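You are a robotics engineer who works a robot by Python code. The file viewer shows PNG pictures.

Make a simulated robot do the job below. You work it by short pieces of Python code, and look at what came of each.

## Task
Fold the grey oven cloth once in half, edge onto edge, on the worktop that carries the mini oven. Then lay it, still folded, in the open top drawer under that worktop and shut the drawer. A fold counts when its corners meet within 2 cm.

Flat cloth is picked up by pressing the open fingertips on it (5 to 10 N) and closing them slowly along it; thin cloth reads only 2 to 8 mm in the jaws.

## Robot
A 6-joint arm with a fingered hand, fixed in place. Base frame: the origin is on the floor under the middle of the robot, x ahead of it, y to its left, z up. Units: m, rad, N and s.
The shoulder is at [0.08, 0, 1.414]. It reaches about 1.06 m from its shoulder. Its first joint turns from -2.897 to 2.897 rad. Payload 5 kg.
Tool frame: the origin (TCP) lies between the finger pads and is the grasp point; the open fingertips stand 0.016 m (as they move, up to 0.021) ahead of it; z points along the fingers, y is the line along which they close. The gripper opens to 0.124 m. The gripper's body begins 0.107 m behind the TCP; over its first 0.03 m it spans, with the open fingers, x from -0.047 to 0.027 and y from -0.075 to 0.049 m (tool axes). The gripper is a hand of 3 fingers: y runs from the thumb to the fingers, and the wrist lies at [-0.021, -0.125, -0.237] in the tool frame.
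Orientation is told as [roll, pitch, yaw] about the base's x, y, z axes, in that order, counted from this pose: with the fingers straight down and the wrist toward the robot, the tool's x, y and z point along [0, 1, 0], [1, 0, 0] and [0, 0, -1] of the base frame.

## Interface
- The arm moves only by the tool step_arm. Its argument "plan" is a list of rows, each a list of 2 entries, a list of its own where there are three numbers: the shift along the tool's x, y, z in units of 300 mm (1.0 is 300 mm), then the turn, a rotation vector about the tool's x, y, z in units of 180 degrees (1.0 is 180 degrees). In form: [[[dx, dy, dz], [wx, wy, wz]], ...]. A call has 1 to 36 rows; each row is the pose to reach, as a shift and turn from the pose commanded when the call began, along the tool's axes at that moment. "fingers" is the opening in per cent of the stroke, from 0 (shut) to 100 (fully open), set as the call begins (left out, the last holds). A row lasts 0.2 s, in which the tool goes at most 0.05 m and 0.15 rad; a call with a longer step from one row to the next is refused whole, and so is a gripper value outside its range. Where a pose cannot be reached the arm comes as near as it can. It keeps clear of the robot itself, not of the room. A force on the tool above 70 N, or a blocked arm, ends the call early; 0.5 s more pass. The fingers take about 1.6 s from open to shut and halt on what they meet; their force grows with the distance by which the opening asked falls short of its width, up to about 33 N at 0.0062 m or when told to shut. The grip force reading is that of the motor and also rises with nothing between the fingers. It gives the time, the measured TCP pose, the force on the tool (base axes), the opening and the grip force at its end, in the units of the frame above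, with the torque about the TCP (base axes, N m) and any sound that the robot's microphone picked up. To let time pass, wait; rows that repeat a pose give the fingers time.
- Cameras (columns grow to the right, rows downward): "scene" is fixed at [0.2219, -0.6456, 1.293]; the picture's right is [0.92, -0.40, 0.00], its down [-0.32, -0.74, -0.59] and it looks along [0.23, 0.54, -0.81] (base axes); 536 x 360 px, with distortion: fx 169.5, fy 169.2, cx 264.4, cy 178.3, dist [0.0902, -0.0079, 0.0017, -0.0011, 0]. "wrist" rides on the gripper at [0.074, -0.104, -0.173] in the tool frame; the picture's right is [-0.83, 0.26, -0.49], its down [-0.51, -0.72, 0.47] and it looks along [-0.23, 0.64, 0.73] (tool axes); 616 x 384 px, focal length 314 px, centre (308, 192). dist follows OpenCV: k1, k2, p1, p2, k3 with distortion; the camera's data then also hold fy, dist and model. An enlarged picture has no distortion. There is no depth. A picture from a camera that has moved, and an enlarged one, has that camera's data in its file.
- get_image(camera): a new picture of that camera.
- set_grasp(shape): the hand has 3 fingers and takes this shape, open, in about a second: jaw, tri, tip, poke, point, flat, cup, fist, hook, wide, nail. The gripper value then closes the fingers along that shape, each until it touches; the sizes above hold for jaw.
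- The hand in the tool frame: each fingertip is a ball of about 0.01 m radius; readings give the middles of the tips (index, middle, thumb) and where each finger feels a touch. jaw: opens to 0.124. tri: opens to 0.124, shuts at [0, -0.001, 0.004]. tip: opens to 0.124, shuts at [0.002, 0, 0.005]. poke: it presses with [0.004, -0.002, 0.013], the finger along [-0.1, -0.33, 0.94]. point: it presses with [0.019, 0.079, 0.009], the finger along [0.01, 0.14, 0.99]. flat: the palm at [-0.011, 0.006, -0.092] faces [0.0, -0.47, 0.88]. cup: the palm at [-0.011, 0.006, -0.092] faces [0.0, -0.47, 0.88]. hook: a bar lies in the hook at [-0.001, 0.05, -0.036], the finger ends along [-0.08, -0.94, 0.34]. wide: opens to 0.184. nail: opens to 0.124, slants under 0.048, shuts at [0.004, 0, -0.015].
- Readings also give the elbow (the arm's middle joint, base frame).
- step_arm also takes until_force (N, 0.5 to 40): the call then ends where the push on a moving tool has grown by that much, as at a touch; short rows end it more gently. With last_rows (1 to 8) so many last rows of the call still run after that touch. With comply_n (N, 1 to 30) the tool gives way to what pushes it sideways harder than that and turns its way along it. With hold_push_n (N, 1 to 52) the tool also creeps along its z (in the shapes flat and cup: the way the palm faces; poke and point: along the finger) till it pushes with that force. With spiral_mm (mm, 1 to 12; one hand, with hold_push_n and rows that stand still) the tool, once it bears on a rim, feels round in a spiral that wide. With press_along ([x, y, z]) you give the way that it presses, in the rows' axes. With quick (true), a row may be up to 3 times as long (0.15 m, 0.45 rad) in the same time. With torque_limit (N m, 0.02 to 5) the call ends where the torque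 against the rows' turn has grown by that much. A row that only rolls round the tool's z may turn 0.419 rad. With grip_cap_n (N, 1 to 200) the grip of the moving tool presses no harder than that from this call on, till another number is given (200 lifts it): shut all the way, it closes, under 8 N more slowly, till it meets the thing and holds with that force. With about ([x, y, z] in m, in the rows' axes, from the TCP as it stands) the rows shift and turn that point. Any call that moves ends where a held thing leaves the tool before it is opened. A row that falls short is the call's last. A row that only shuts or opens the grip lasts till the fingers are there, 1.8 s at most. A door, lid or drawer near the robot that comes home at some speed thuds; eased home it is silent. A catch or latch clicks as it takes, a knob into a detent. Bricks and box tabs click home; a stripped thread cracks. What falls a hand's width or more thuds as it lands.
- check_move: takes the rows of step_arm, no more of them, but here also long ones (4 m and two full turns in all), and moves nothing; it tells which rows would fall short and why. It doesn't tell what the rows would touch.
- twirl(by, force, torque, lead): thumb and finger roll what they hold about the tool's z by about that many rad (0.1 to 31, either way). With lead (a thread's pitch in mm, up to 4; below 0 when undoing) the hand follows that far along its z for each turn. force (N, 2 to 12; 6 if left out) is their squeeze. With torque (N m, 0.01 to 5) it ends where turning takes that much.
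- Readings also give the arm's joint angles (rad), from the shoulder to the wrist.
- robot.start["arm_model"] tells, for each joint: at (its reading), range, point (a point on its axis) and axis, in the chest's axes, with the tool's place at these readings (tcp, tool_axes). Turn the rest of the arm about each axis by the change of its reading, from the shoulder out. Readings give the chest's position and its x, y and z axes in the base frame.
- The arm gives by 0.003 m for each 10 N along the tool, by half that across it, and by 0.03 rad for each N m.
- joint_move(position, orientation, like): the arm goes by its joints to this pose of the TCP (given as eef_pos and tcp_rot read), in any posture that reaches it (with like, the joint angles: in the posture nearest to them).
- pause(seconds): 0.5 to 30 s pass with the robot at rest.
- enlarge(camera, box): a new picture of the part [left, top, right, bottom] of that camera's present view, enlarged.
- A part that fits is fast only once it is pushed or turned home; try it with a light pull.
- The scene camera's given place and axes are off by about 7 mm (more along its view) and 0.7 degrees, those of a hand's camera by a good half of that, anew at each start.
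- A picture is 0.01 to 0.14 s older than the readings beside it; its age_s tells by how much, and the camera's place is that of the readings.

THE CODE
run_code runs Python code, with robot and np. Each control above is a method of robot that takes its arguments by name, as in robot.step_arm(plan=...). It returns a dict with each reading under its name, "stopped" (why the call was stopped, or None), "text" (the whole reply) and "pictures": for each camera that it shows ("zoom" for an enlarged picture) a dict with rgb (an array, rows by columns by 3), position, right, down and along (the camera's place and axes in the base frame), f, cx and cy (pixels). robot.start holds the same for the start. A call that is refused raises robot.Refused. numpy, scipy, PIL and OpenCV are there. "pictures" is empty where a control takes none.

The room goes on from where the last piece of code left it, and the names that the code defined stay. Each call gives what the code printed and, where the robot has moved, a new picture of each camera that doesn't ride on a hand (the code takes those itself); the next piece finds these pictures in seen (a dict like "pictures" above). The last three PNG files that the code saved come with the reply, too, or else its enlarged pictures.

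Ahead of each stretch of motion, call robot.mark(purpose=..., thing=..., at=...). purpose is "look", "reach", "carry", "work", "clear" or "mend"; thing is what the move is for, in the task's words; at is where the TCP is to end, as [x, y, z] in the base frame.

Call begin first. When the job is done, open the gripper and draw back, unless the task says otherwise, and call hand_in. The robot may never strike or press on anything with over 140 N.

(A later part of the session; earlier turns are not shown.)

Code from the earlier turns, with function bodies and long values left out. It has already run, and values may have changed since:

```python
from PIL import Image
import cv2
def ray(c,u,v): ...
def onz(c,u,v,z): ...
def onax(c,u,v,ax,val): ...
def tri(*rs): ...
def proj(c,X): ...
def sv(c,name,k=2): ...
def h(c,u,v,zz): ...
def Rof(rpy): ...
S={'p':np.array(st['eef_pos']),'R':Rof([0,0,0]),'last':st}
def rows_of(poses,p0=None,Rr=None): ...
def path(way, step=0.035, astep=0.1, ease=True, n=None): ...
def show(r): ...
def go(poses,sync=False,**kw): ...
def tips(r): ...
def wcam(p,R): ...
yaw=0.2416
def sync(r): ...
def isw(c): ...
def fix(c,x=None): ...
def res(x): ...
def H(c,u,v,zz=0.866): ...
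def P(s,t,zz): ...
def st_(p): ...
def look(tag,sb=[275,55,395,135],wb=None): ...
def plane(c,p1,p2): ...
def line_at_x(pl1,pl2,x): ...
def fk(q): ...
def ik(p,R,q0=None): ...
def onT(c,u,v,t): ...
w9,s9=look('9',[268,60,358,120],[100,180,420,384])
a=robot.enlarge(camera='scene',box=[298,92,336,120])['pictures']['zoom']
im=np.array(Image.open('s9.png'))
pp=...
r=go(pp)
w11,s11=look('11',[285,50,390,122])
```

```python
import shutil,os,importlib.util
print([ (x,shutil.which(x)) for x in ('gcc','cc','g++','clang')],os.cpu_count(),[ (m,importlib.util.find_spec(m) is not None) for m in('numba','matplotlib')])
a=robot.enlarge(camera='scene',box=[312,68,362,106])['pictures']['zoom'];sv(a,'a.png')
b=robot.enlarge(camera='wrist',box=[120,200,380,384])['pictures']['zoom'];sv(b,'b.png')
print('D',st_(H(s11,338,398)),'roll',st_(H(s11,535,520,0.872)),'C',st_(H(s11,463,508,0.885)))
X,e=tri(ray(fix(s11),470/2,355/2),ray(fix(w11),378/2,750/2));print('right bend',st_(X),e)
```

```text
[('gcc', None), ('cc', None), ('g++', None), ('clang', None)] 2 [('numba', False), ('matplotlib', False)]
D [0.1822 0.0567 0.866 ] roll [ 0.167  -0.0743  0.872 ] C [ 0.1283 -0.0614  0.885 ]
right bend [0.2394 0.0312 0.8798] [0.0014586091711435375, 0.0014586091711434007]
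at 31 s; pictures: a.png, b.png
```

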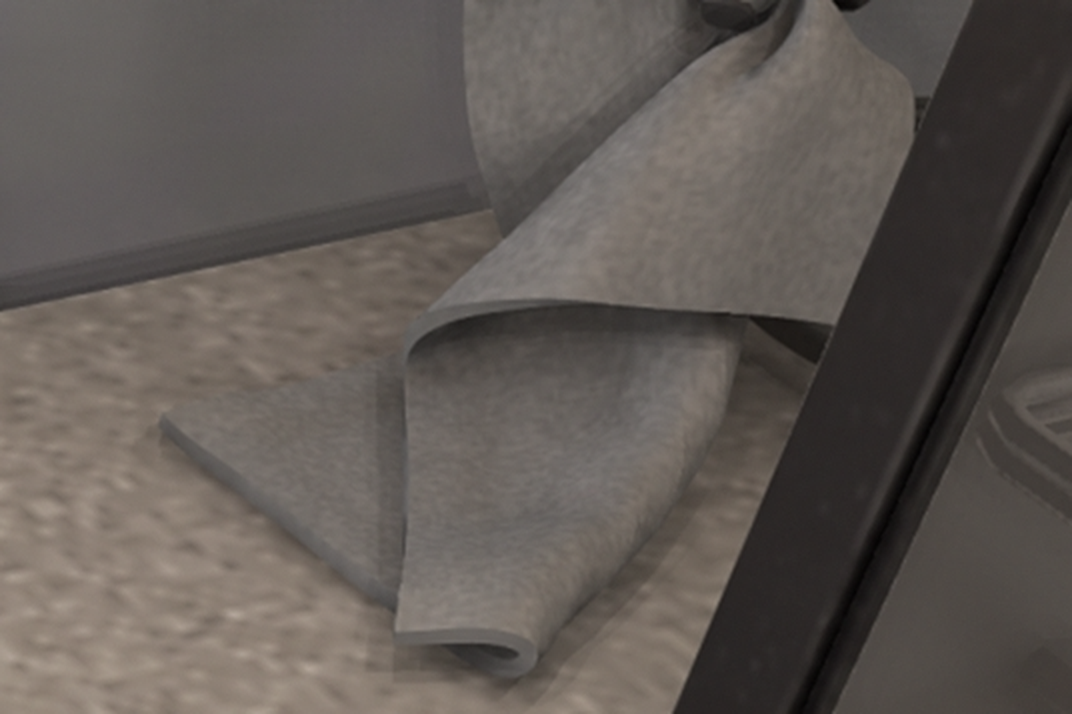

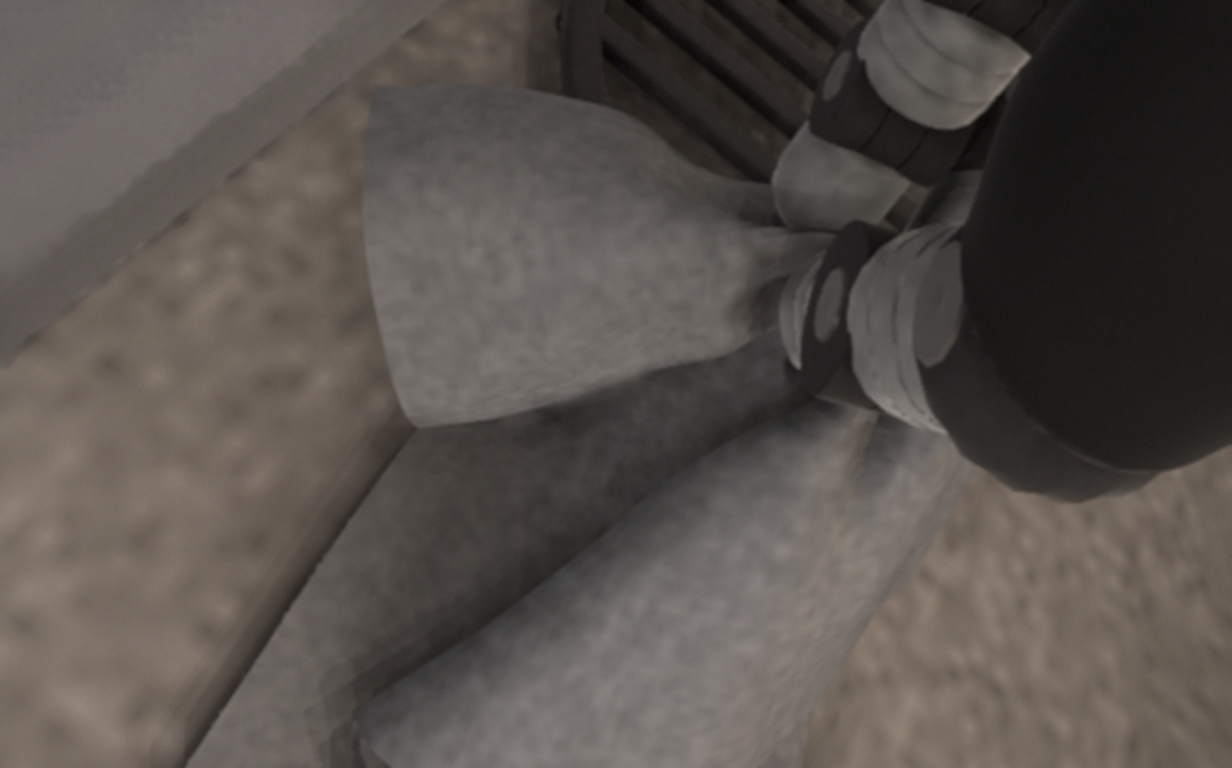

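```python
robot.mark(purpose='mend',thing='grey oven cloth',at=[0.86,-0.05,1.095])
pp=path([([0.89,-0.03,1.04],Rof([0,-0.22,0.36])),([0.86,-0.05,1.095],Rof([0,-0.25,0.5]))],step=0.016,astep=0.05)
print(robot.check_move(plan=rows_of(pp))['text'])
r=go(pp)
r=robot.pause(seconds=1.5)
w12,s12=look('12',[290,25,400,115],[100,180,420,384])
```

```text
every row is in reach
fingertips at the last pose, as now bent (base frame): [[0.861, -0.039, 1.088], [0.871, -0.06, 1.089], [0.847, -0.056, 1.085]]
{'stopped': None, 'clock': 33.8, 'eef_pos': [0.8585, -0.0491, 1.0939], 'tcp_rot': [-0.008, -0.25, 0.503], 'wrist_force': [0.2, 0.1, 0.1], 'moment': [0.02, 0.0, 0.02], 'grip_width': 0.0, 'finger_force': 7.7, 'shape': 'jaw', 'fingertips': [[0.0087, 0.0054, 0.0062], [-0.0159, 0.004, 0.0036], [-0.0004, -0.0143, 0.0043]], 'joint angles': [0.239, 0.752, 0.0, 1.356, 0.562, -1.395, -0.635], 'elbow': [0.3809, -0.0728, 1.1382], "joints allow a turn about the tool's z of": [2.618, -1.047]}
at 36 s; pictures: scene, w12.png, s12.png
```

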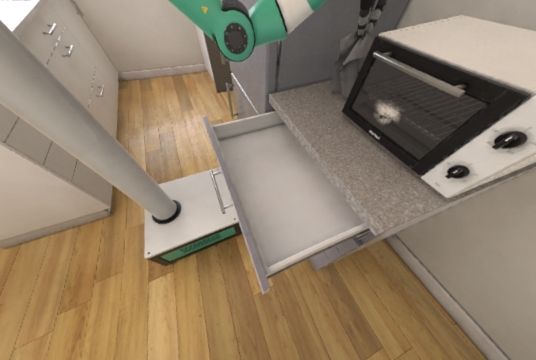

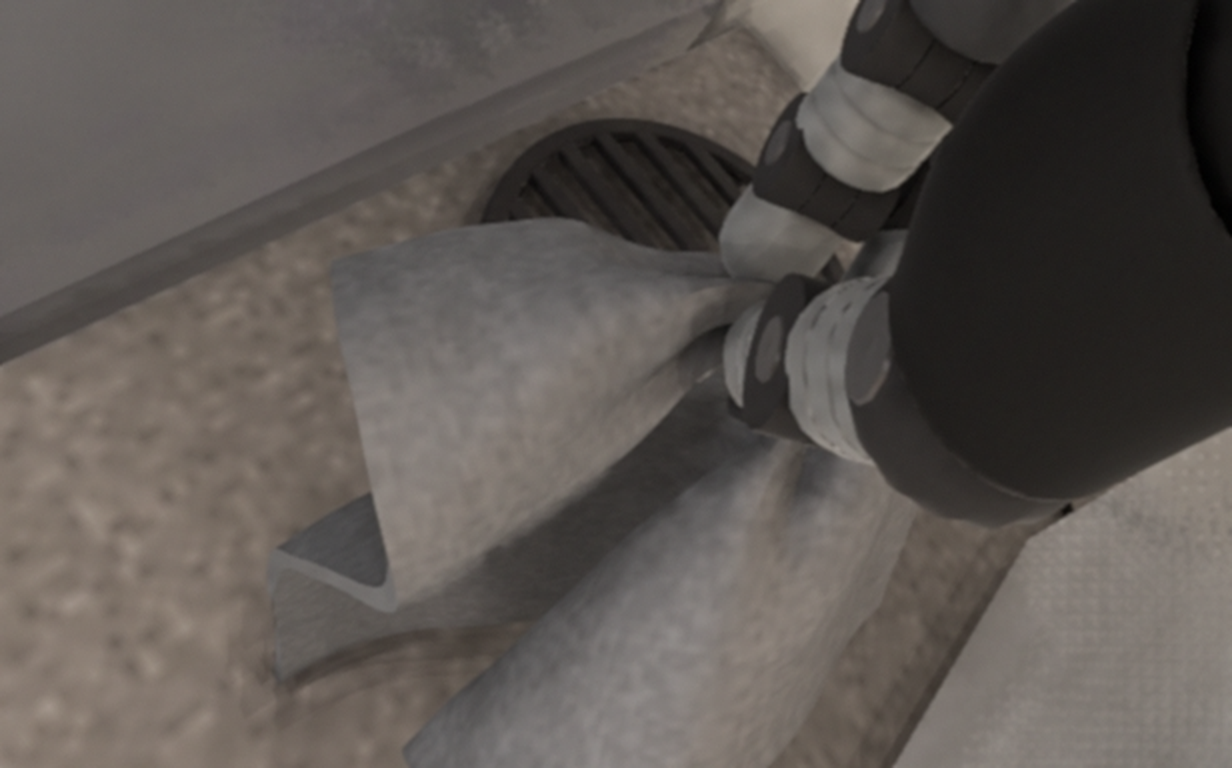

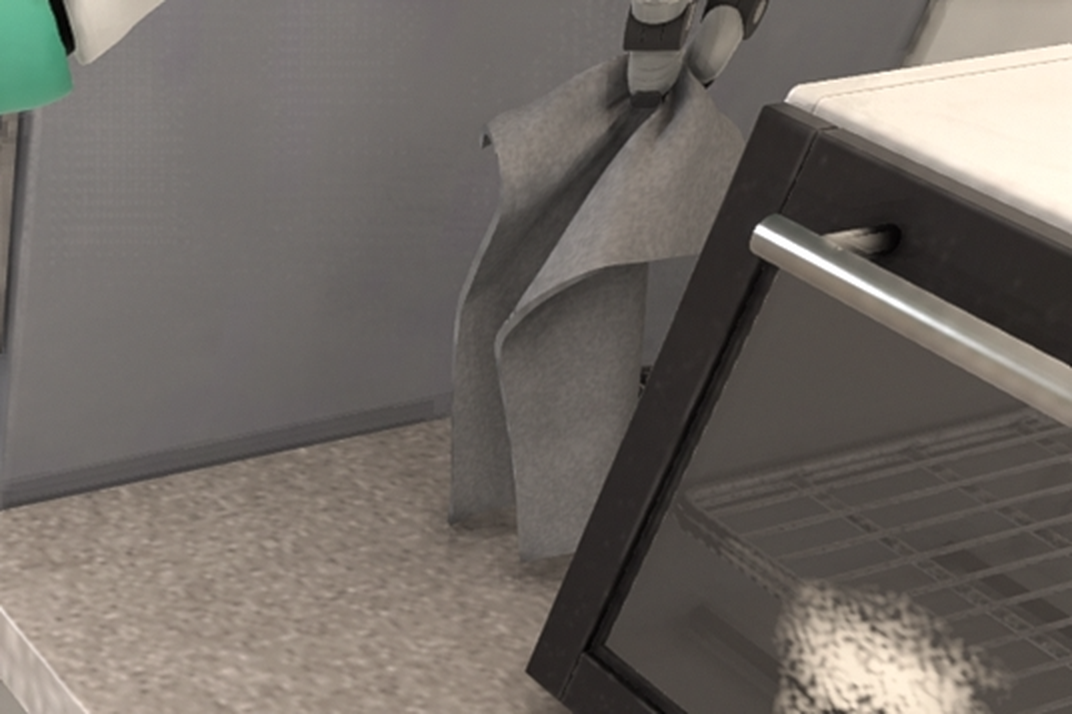

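```python
def T2(c1,u1,v1,c2,u2,v2):
    X,e=tri(ray(fix(c1),u1/2,v1/2),ray(fix(c2),u2/2,v2/2));return X,round(e[0],4)
print('left low',T2(s12,451,524,w12,277,683))
print('right bend',T2(s12,498,340,w12,405,750))
print('left bend',T2(s12,497,170,w12,395,608))
for zz in (0.865,0.875,0.885):print(H(s12,521,560,zz),H(s12,451,524,zz))
a=robot.enlarge(camera='scene',box=[322,62,367,96])['pictures']['zoom'];sv(a,'a.png')
b=robot.enlarge(camera='wrist',box=[250,210,370,300])['pictures']['zoom'];sv(b,'b.png')
c=robot.enlarge(camera='scene',box=[335,15,380,50])['pictures']['zoom'];sv(c,'c.png')
```

```text
left low (array([ 0.8413, -0.0297,  0.8676]), 0.0024)
right bend (array([ 0.8047, -0.0607,  0.9845]), 0.0001)
left bend (array([ 0.7861, -0.0435,  1.053 ]), 0.0011)
[ 0.8615 -0.0741  0.865 ] [ 0.8477 -0.0265  0.865 ]
[ 0.847  -0.0873  0.875 ] [ 0.8335 -0.0407  0.875 ]
[ 0.8326 -0.1005  0.885 ] [ 0.8193 -0.055   0.885 ]
at 40 s; pictures: a.png, b.png, c.png
```

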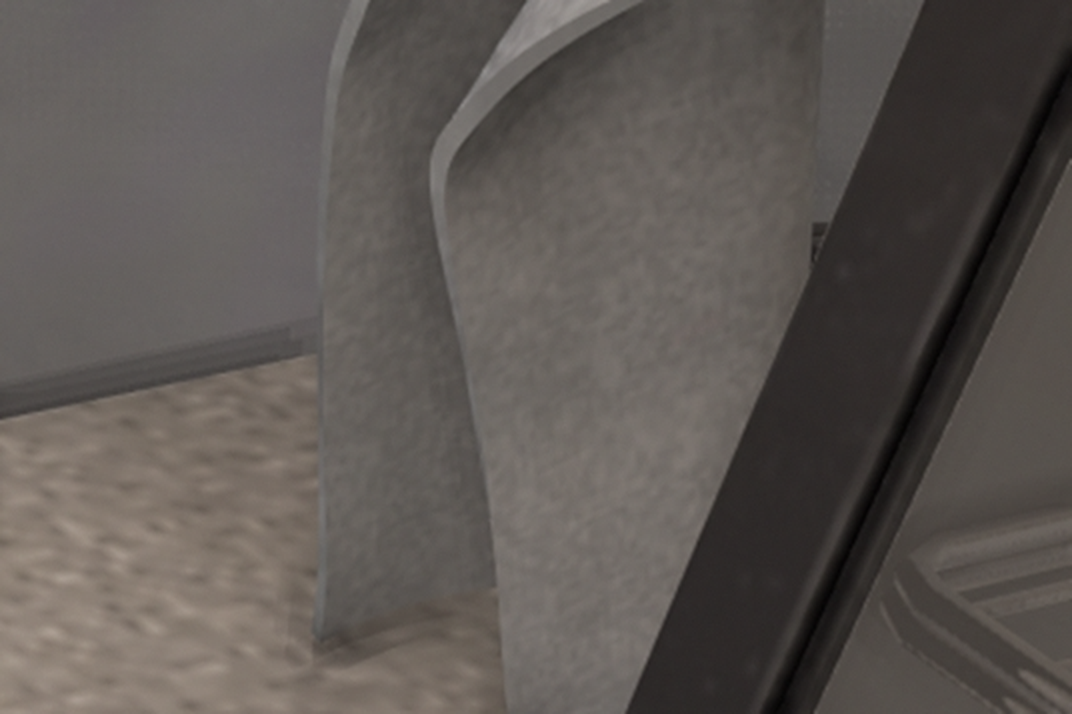

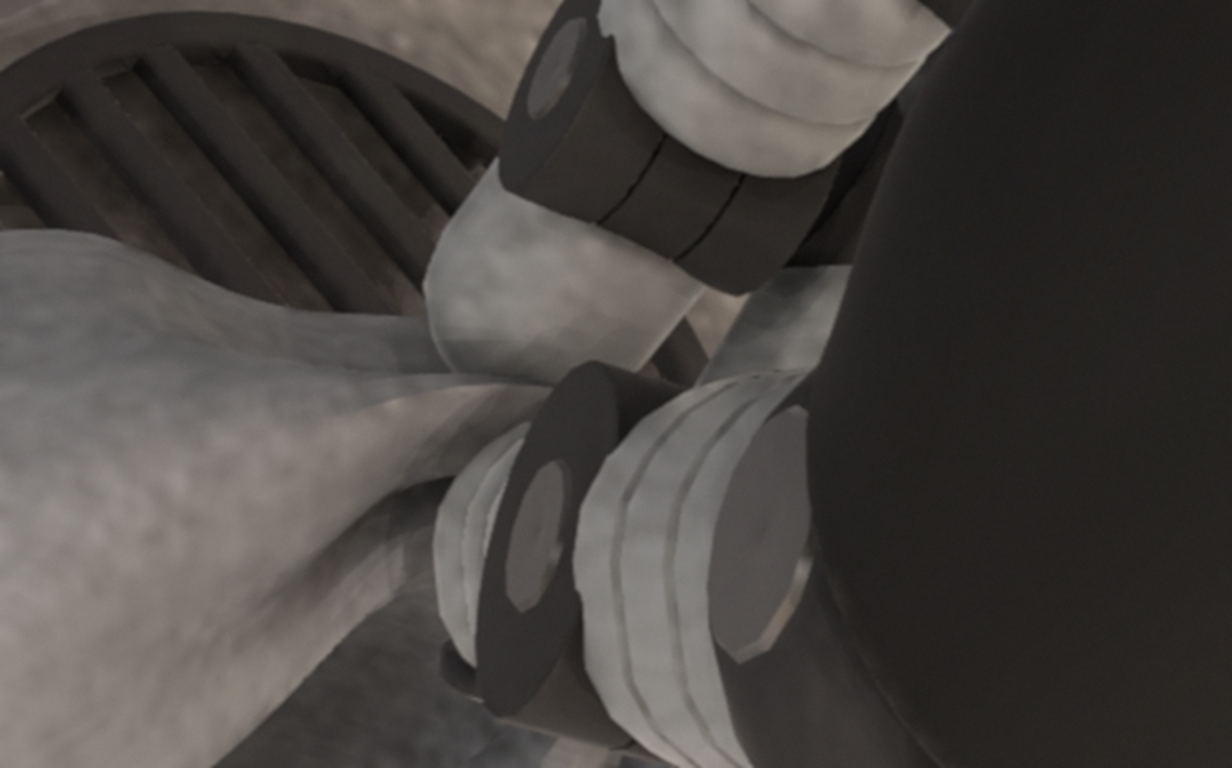

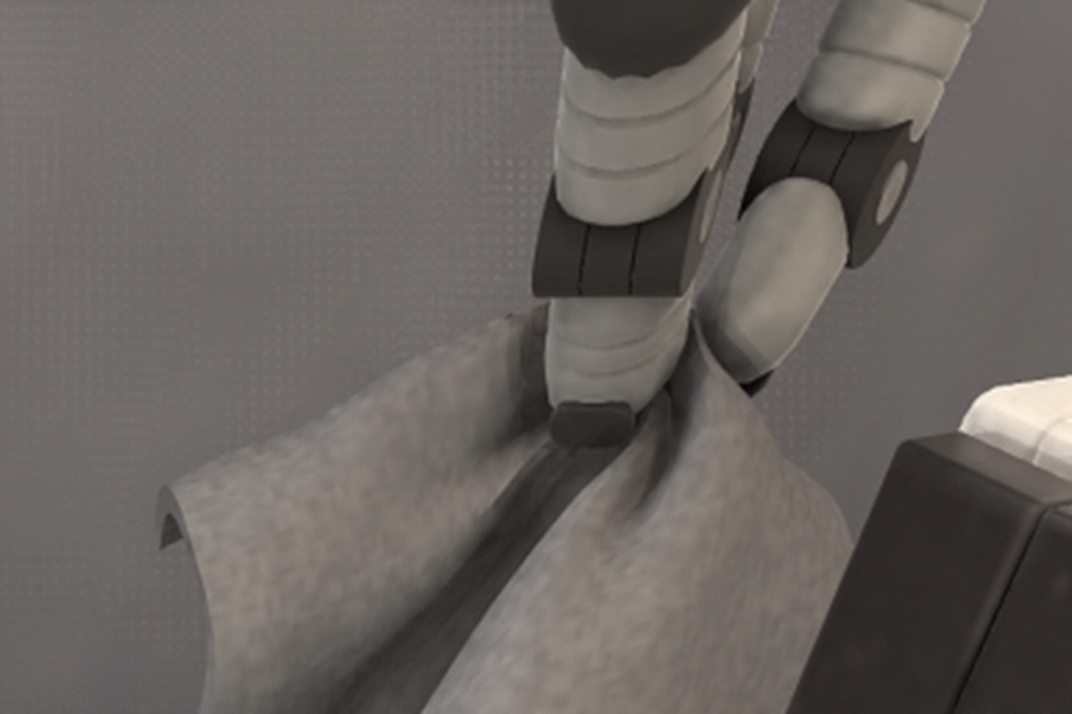

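```python
robot.mark(purpose='mend',thing='grey oven cloth',at=[0.545,-0.06,0.955])
pp=path([([0.78,-0.055,1.108],Rof([0,-0.28,0.38])),([0.62,-0.06,1.108],Rof([0,-0.33,0.2])),([0.52,-0.06,1.07],Rof([0,-0.35,0.12])),([0.505,-0.06,1.0],Rof([0,-0.33,0.1])),([0.545,-0.06,0.955],Rof([0,-0.3,0.1]))],step=0.022,astep=0.05)
cm=robot.check_move(plan=rows_of(pp))['text'];print(len(pp),cm)
if cm.startswith('every'):
    r=go(pp,fingers=0,grip_cap_n=11)
    w13,s13=look('13',[240,60,345,150],[100,180,420,384])
```

```text
26 every row is in reach
fingertips at the last pose, as now bent (base frame): [[0.55, -0.052, 0.948], [0.55, -0.076, 0.949], [0.531, -0.062, 0.944]]
{'stopped': None, 'clock': 45.3, 'eef_pos': [0.5417, -0.0606, 0.9512], 'tcp_rot': [-0.006, -0.303, 0.107], 'wrist_force': [0.1, -0.5, 0.1], 'moment': [0.02, -0.04, 0.0], 'grip_width': 0.0, 'finger_force': 10.9, 'shape': 'jaw', 'fingertips': [[0.009, 0.0059, 0.0055], [-0.0151, 0.005, 0.0046], [-0.0009, -0.0128, 0.0036]], 'joint angles': [0.351, -0.209, 0.0, 2.279, 0.391, -1.201, -0.431], 'elbow': [0.038, 0.0194, 1.0013], "joints allow a turn about the tool's z of": [1.745, -1.396]}
at 46 s; pictures: scene, w13.png, s13.png
```

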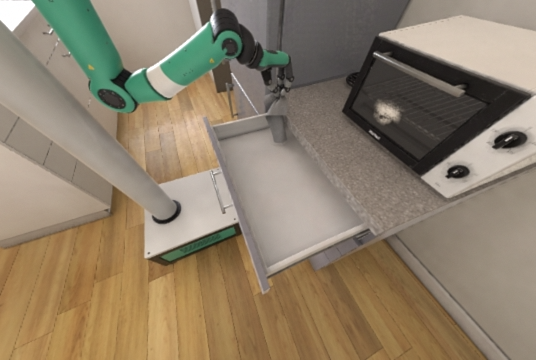

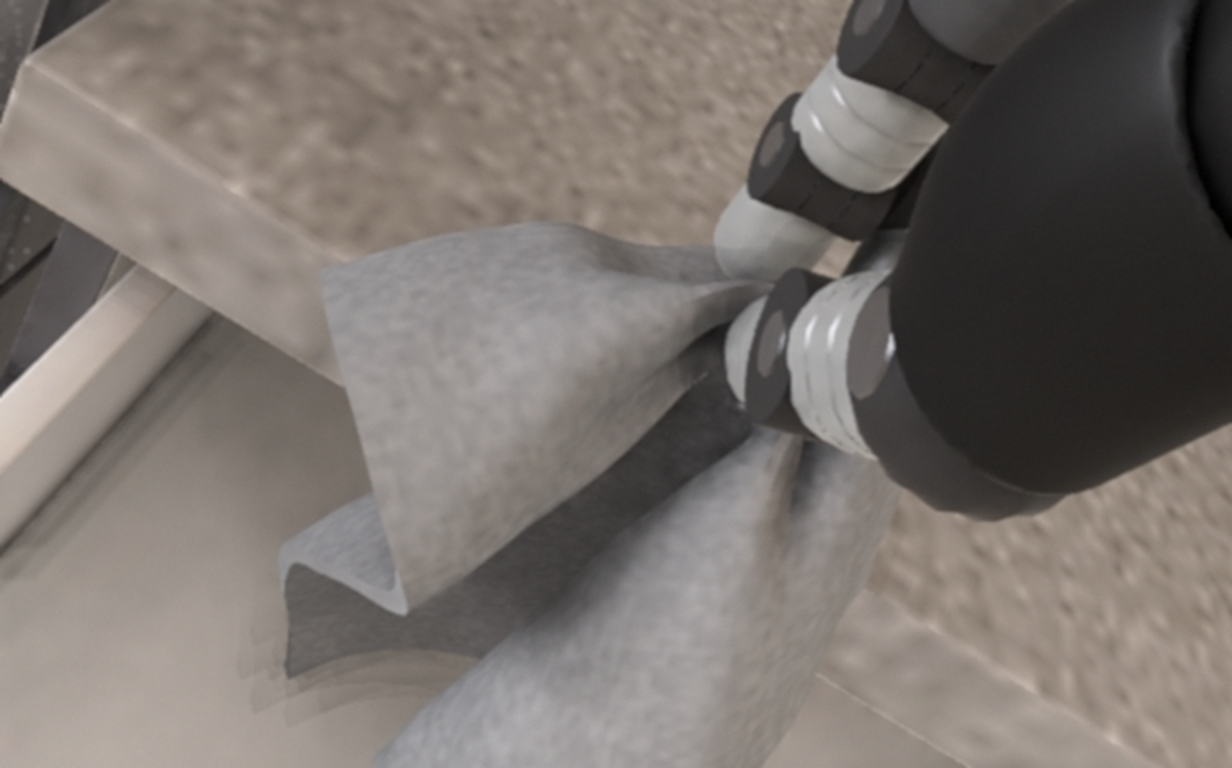

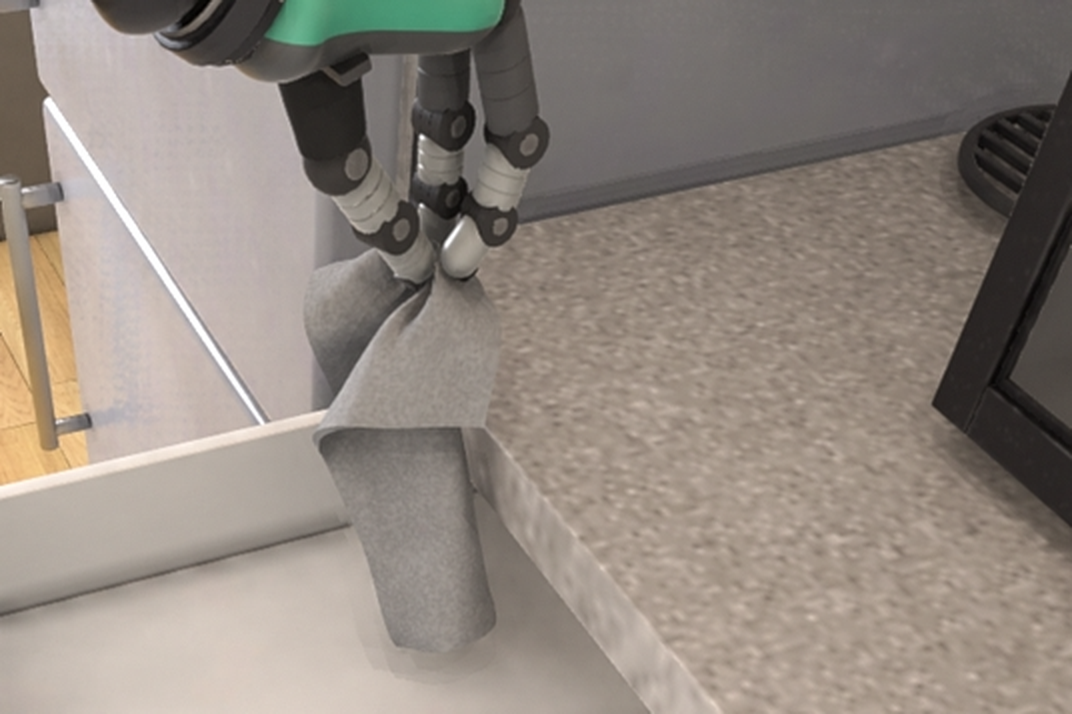

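```python
robot.mark(purpose='mend',thing='grey oven cloth',at=[0.66,-0.06,0.925])
r=go(path([([0.60,-0.06,0.942],Rof([0,-0.25,0.08])),([0.655,-0.06,0.925],Rof([0,-0.2,0.05]))],step=0.014,astep=0.05))
w14,s14=look('14',[255,70,345,140])
```

```text
{'stopped': None, 'clock': 48.6, 'eef_pos': [0.6534, -0.0597, 0.9232], 'tcp_rot': [-0.003, -0.206, 0.053], 'wrist_force': [0.2, 0.2, 0.6], 'moment': [-0.01, 0.04, 0.03], 'grip_width': 0.0, 'finger_force': 11.4, 'shape': 'jaw', 'fingertips': [[0.009, 0.0059, 0.0055], [-0.0159, 0.0036, 0.0047], [-0.0008, -0.0131, 0.0048]], 'joint angles': [0.216, 0.065, 0.0, 1.965, 0.215, -1.203, -0.26], 'elbow': [0.1447, -0.0142, 1.0012], "joints allow a turn about the tool's z of": [1.92, -1.745]}
at 49 s; pictures: scene, w14.png, s14.png
```

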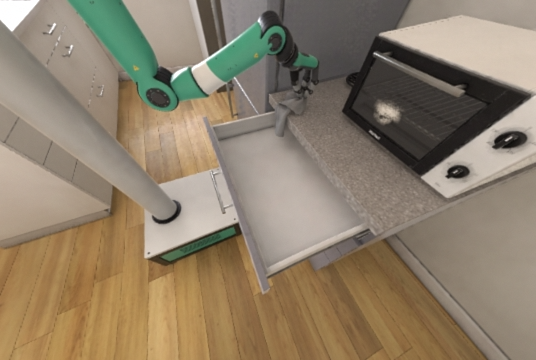

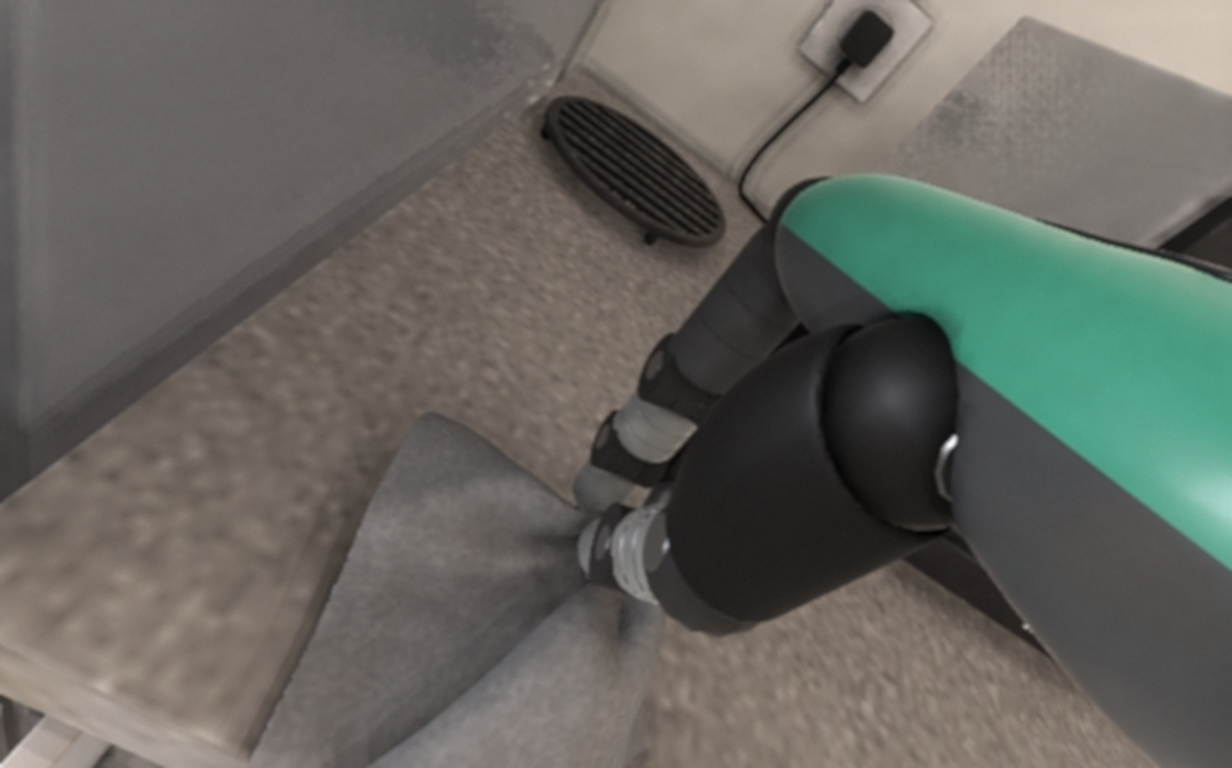

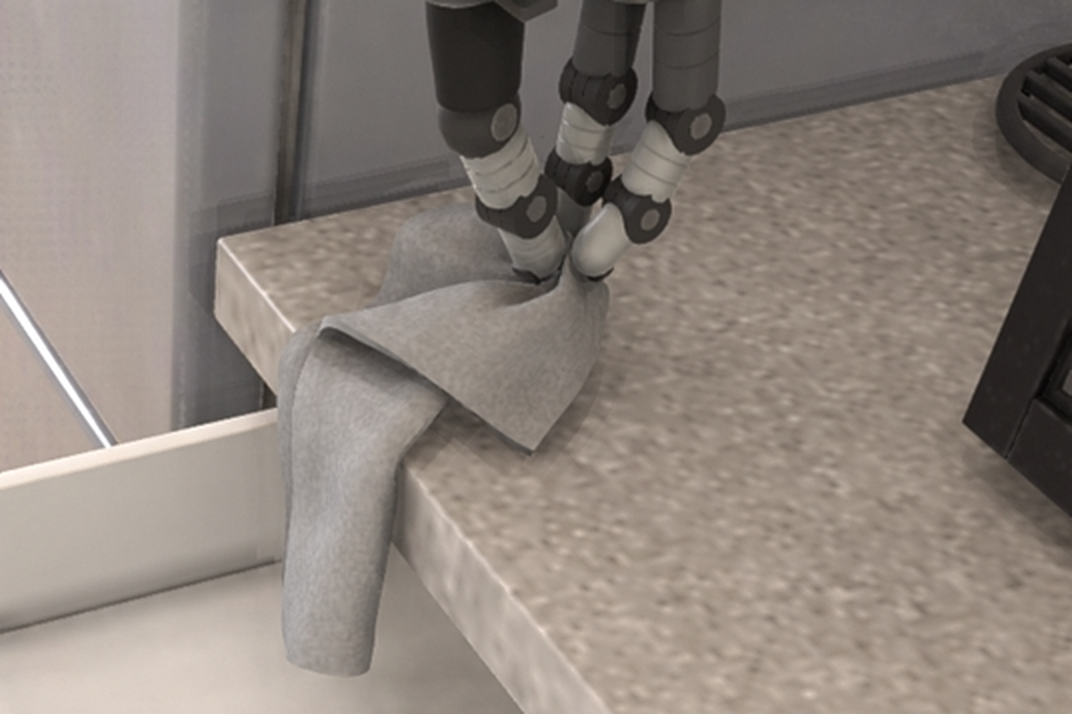

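```python
robot.mark(purpose='mend',thing='grey oven cloth',at=[0.705,-0.06,0.886])
r=go(path([([0.69,-0.06,0.905],Rof([0,-0.1,0.03])),([0.705,-0.06,0.887],Rof([0,-0.03,0.0]))],step=0.012,astep=0.05))
p=S['p'].copy();Rr=S['R']
r=go([(p+[0.002,0,0],Rr),(p+[0.006,0,0.001],Rr),(p+[0.009,0,0.008],Rr),(p+[0.008,-0.004,0.022],Rr),(p+[0.002,-0.014,0.038],Rr),(p+[-0.006,-0.026,0.048],Rr)],fingers=30)
w15,s15=look('15',[255,70,345,140])
```

```text
{'stopped': None, 'clock': 51.2, 'eef_pos': [0.7047, -0.0603, 0.884], 'tcp_rot': [-0.004, -0.032, 0.004], 'wrist_force': [-0.4, -0.1, -0.5], 'moment': [0.0, -0.01, 0.03], 'grip_width': 0.0, 'finger_force': 10.8, 'shape': 'jaw', 'fingertips': [[0.009, 0.0059, 0.0055], [-0.0158, 0.0039, 0.0044], [-0.0008, -0.0131, 0.0048]], 'joint angles': [0.162, 0.248, 0.0, 1.695, 0.105, -1.271, -0.162], 'elbow': [0.2196, -0.0218, 1.02], "joints allow a turn about the tool's z of": [2.094, -2.269]}
{'stopped': None, 'clock': 52.9, 'eef_pos': [0.6975, -0.0873, 0.9318], 'tcp_rot': [-0.006, -0.037, 0.004], 'wrist_force': [0.0, 0.9, -0.8], 'moment': [0.03, -0.01, -0.02], 'grip_width': 0.036, 'finger_force': 0.0, 'shape': 'jaw', 'fingertips': [[0.008, 0.0278, 0.0043], [-0.0157, 0.0277, 0.0049], [0.0001, -0.0302, 0.004]], 'joint angles': [0.22, 0.283, 0.0, 1.78, 0.138, -1.395, -0.201], 'elbow': [0.229, -0.0346, 1.0273], "joints allow a turn about the tool's z of": [1.745, -1.745]}
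at 53 s; pictures: scene, w15.png, s15.png
```

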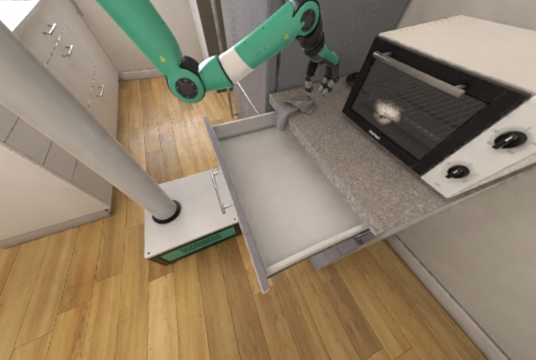

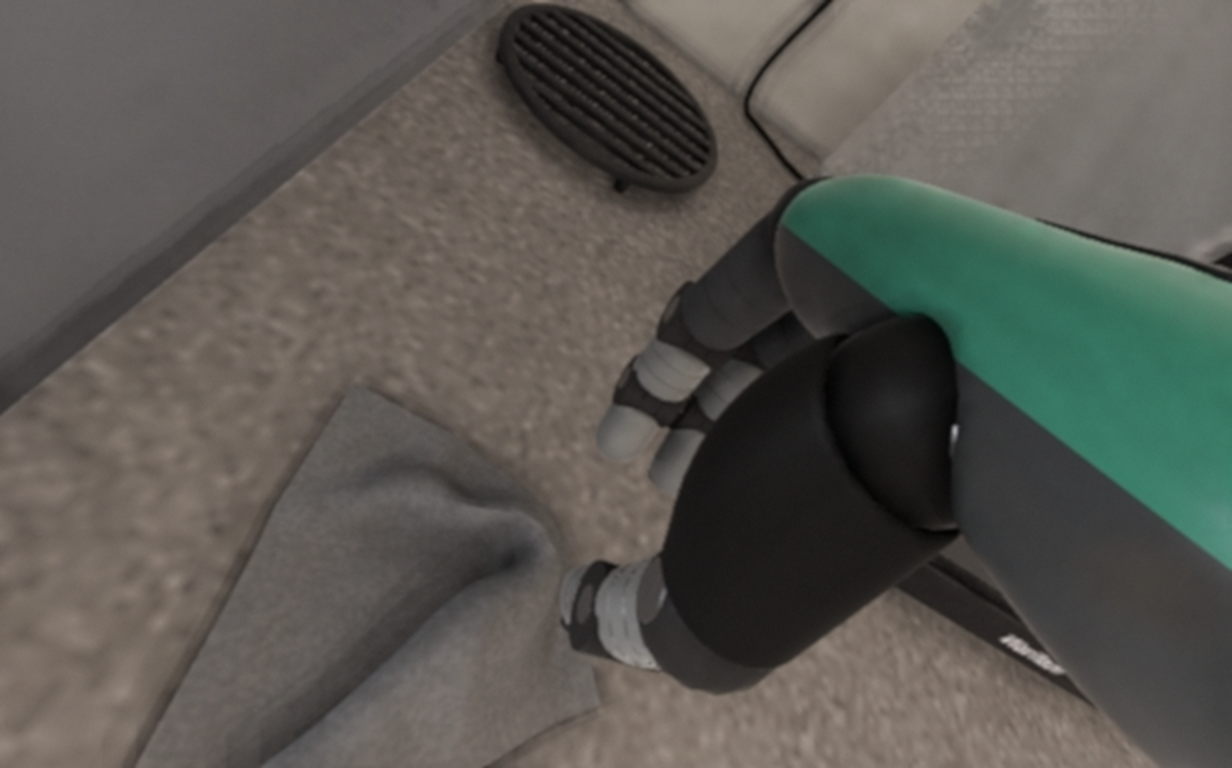

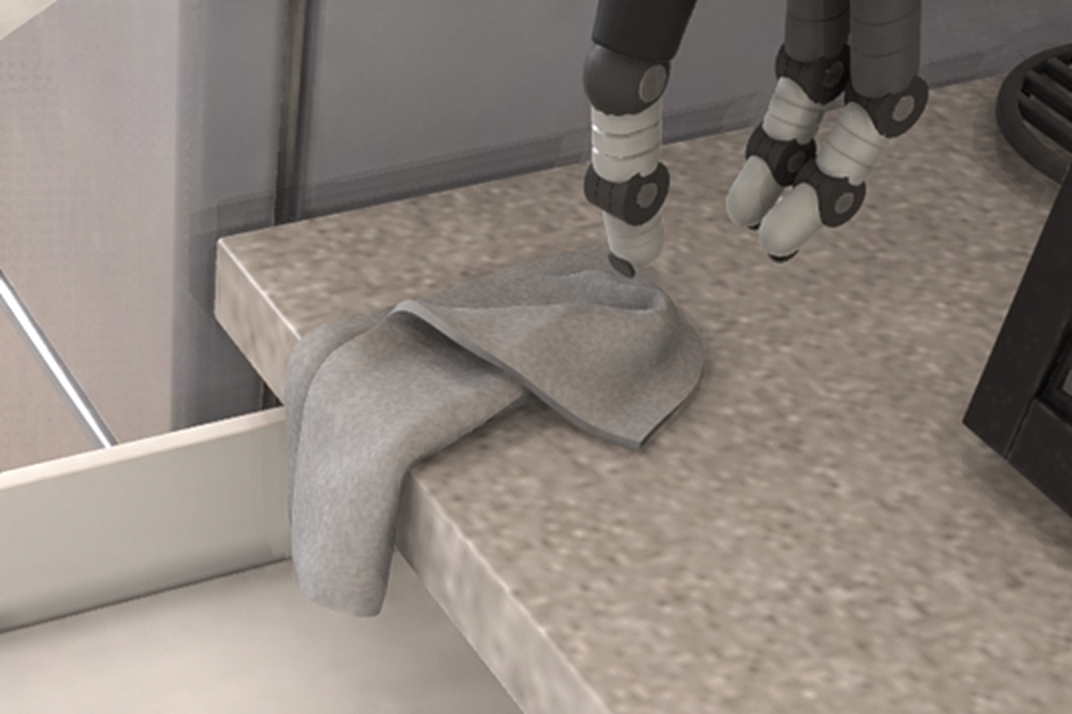

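```python
print('A',H(w15,355,386),'B',T2(s15,641,442,w15,598,707),H(s15,641,442),H(w15,598,707))
print('edge mid',H(w15,548,520,0.87),H(w15,500,470,0.867),H(s15,706,360,0.866),H(s15,690,400,0.866))
print('Cbend',H(s15,400,305,0.885),H(s15,400,305,0.875),'F1',H(s15,410,468,0.866),H(s15,530,392,0.868),'left edge',H(w15,137,768),H(s15,300,340))
print('bottom',onax(fix(s15),378/2,612/2,0,0.555),onax(fix(s15),302/2,592/2,0,0.55))
a=robot.enlarge(camera='scene',box=[272,85,322,127])['pictures']['zoom'];sv(a,'a.png')
def top(c,name,zz=0.866,xr=(0.52,0.98),yr=(-0.22,0.12),k=2200):
    c=fix(c);xs=np.arange(xr[1],xr[0],-1/k);ys=np.arange(yr[1],yr[0],-1/k)
    X,Y=np.meshgrid(xs,ys,indexing='ij');q=np.stack([X,Y,np.full_like(X,zz)],-1)-c['position']
    d=q@c['along'];u=c['cx']+c['f']*(q@c['right'])/d;v=c['cy']+c['f']*(q@c['down'])/d
    im=cv2.remap(c['rgb'],u.astype('f4'),v.astype('f4'),cv2.INTER_CUBIC)
    for x in np.arange(np.ceil(xr[0]*20)/20,xr[1],0.05):
        i=int((xr[1]-x)*k);im[i:i+1,::4]=(255,255,0);cv2.putText(im,'%.2f'%x,(2,i-2),0,0.45,(255,255,0))
    for y in np.arange(np.ceil(yr[0]*20)/20,yr[1],0.05):
        j=int((yr[1]-y)*k);im[::4,j:j+1]=(255,255,0);cv2.putText(im,'%.2f'%y,(j+2,12),0,0.45,(255,255,0))
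    if name: Image.fromarray(im).save(name)
    return im
Image.fromarray(np.hstack([top(w15,None,xr=(0.52,0.82)),top(s15,None,xr=(0.52,0.82))])).save('t.png')
```

```text
A [0.7293 0.0132 0.866 ] B (array([ 0.6608, -0.1262,  0.8655]), 0.0012) [ 0.6619 -0.1266  0.866 ] [ 0.6595 -0.1252  0.866 ]
edge mid [ 0.7158 -0.0799  0.87  ] [ 0.7272 -0.0535  0.867 ] [ 0.7197 -0.0857  0.866 ] [ 0.697  -0.1086  0.866 ]
Cbend [ 0.5997 -0.0255  0.885 ] [ 0.6086 -0.0105  0.875 ] F1 [ 0.5652 -0.1063  0.866 ] [ 0.6352 -0.0805  0.868 ] left edge [ 0.5972 -0.0002  0.866 ] [ 0.5634 -0.0054  0.866 ]
bottom [ 0.555  -0.1123  0.8013] [ 0.55   -0.0511  0.7689]
at 53 s; pictures: a.png, t.png
```

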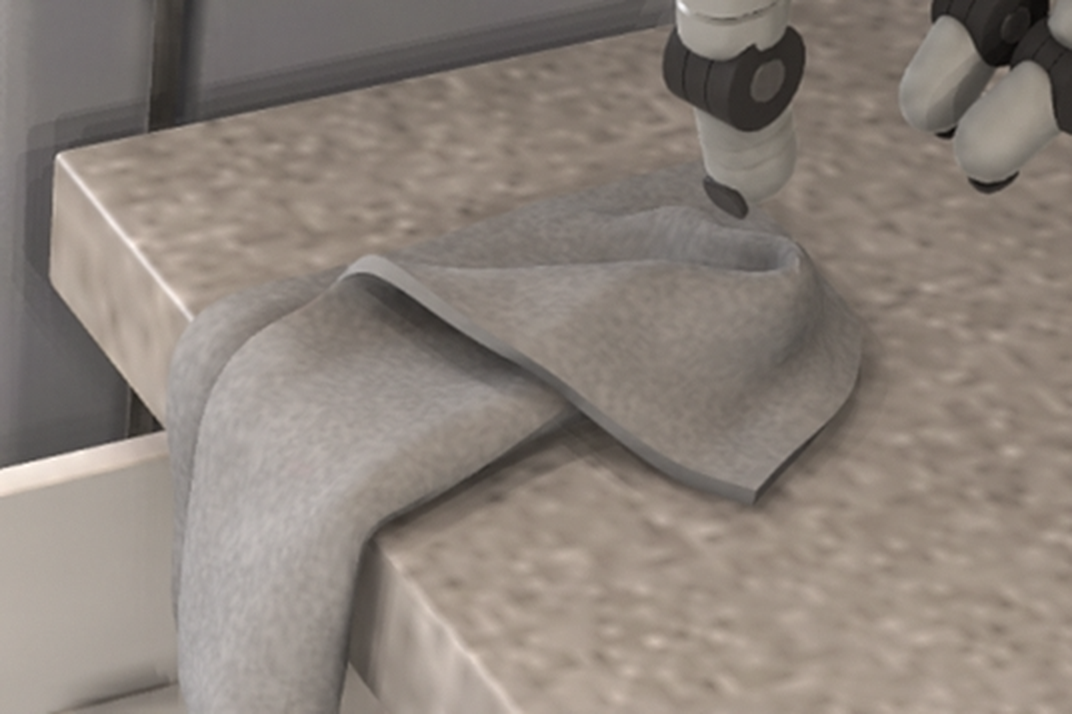

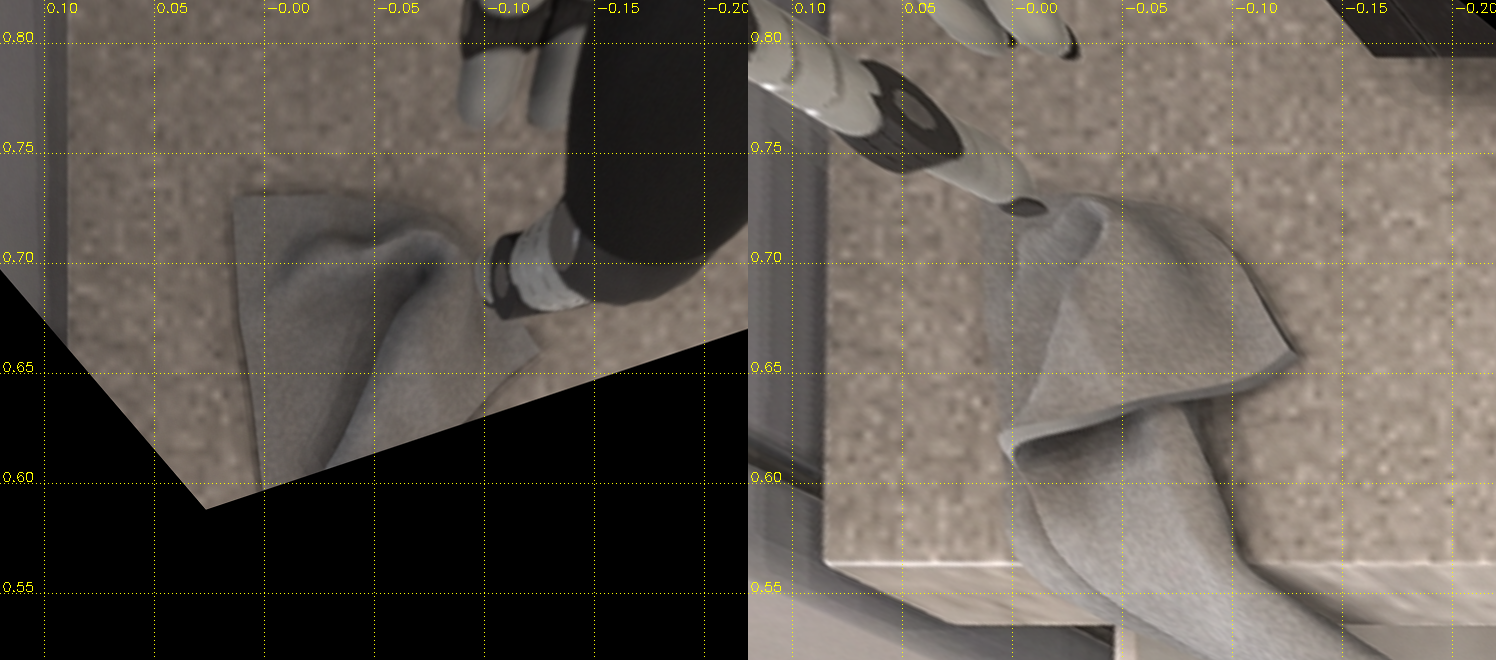

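```python
robot.mark(purpose='mend',thing='grey oven cloth',at=[0.73,-0.141,0.878])
r=go(path([([0.678,-0.104,0.908],Rof([0,-0.025,-0.35])),([0.672,-0.107,0.882],Rof([0,-0.025,-0.5]))],step=0.012,astep=0.1),fingers=0,grip_cap_n=7.5)
w16,s16=look('16',[272,85,332,127],[150,170,400,340])
print(tips(r))
```

```text
{'stopped': None, 'clock': 54.7, 'eef_pos': [0.6697, -0.1085, 0.8794], 'tcp_rot': [0.002, -0.031, -0.493], 'wrist_force': [-0.5, 0.8, 3.1], 'moment': [0.02, 0.01, 0.01], 'grip_width': 0.0001, 'finger_force': 2.9, 'shape': 'jaw', 'fingertips': [[0.0087, 0.0054, 0.0055], [-0.0157, 0.0018, 0.0046], [0.0001, -0.0106, 0.0047]], 'joint angles': [0.138, 0.176, 0.0, 1.778, -0.225, -1.314, 0.34], 'elbow': [0.1924, -0.0156, 1.0093], "joints allow a turn about the tool's z of": [1.571, -2.618]}
[[ 0.6787 -0.1035  0.8741]
 [ 0.664  -0.1232  0.8748]
 [ 0.6605 -0.1035  0.8744]]
at 55 s; pictures: scene, w16.png, s16.png
```

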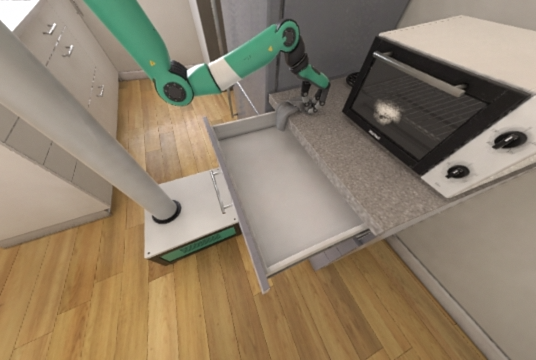

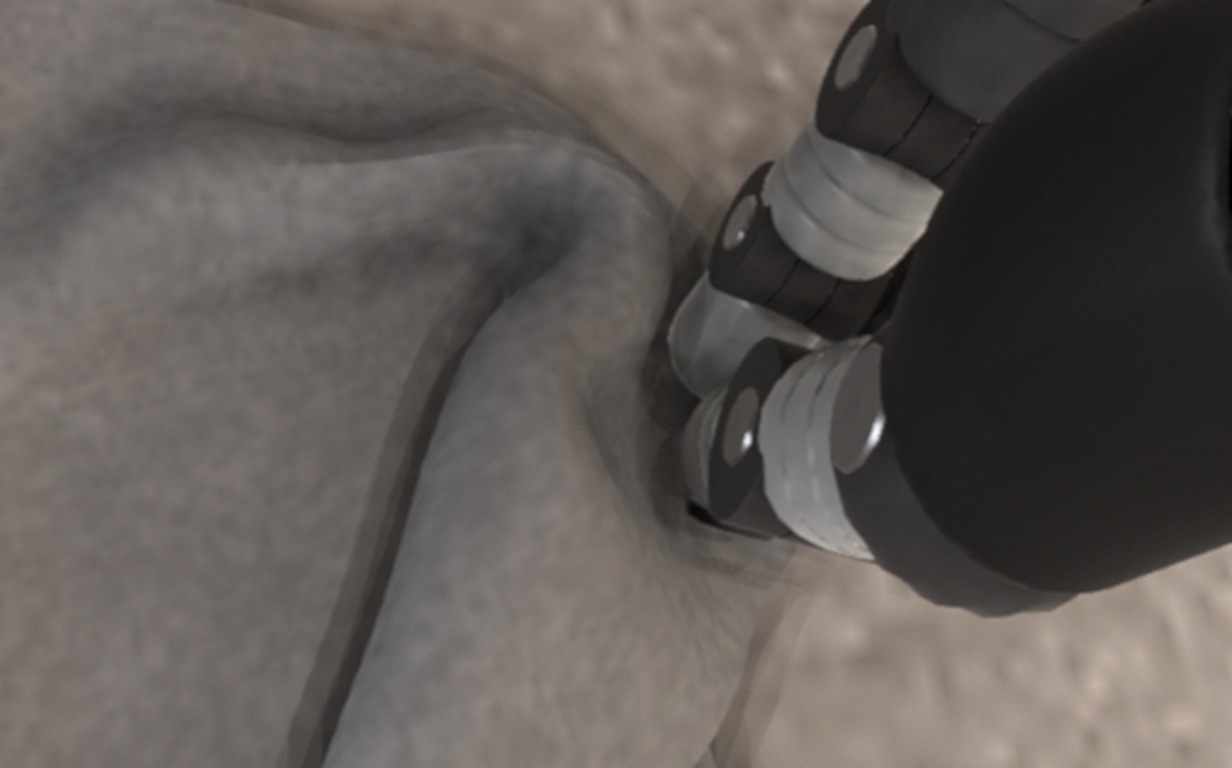

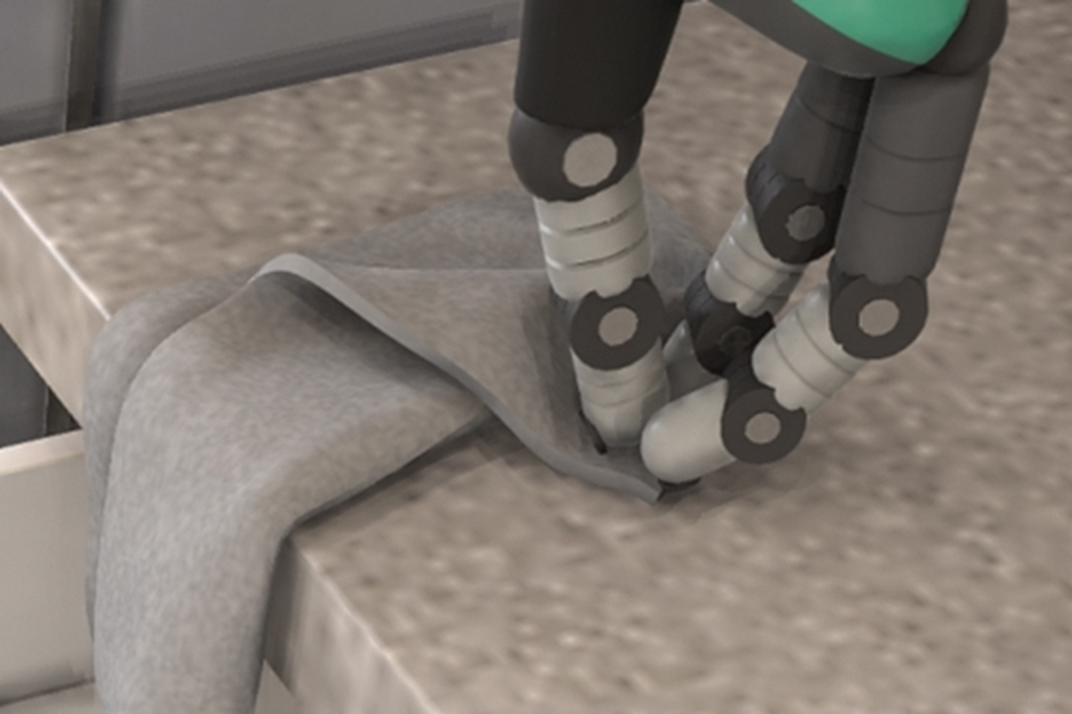

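```python
ap=np.array([0.722,-0.067]);p0=S['p'].copy();d0=p0[:2]-ap;r0=np.linalg.norm(d0);a0=np.arctan2(d0[1],d0[0])
pp=[]
for u in np.linspace(0,1,13)[1:]:
    a_=a0+1.1*u;rr=r0+0.008*min(1,2*u)
    pp.append((np.r_[ap+rr*np.array([np.cos(a_),np.sin(a_)]),p0[2]],Rof([0,-0.025,-0.5+1.0*u])))
print(pp[-1][0])
r=go(pp,hold_push_n=4)
w17,s17=look('17',[262,72,352,138])
```

```text
[ 0.7366 -0.1375  0.882 ]
{'stopped': None, 'clock': 57.6, 'eef_pos': [0.7351, -0.1391, 0.8771], 'tcp_rot': [-0.004, -0.027, 0.507], 'wrist_force': [-0.4, -0.7, 3.3], 'moment': [-0.03, 0.03, -0.02], 'grip_width': 0.0001, 'finger_force': 6.7, 'shape': 'jaw', 'fingertips': [[0.0085, 0.004, 0.0052], [-0.0161, -0.0007, 0.0038], [-0.001, -0.0083, 0.0038]], 'joint angles': [0.38, 0.476, 0.0, 1.335, 0.511, -1.372, -0.876], 'elbow': [0.2906, -0.0834, 1.0629], "joints allow a turn about the tool's z of": [2.793, -1.047]}
at 58 s; pictures: scene, w17.png, s17.png
```

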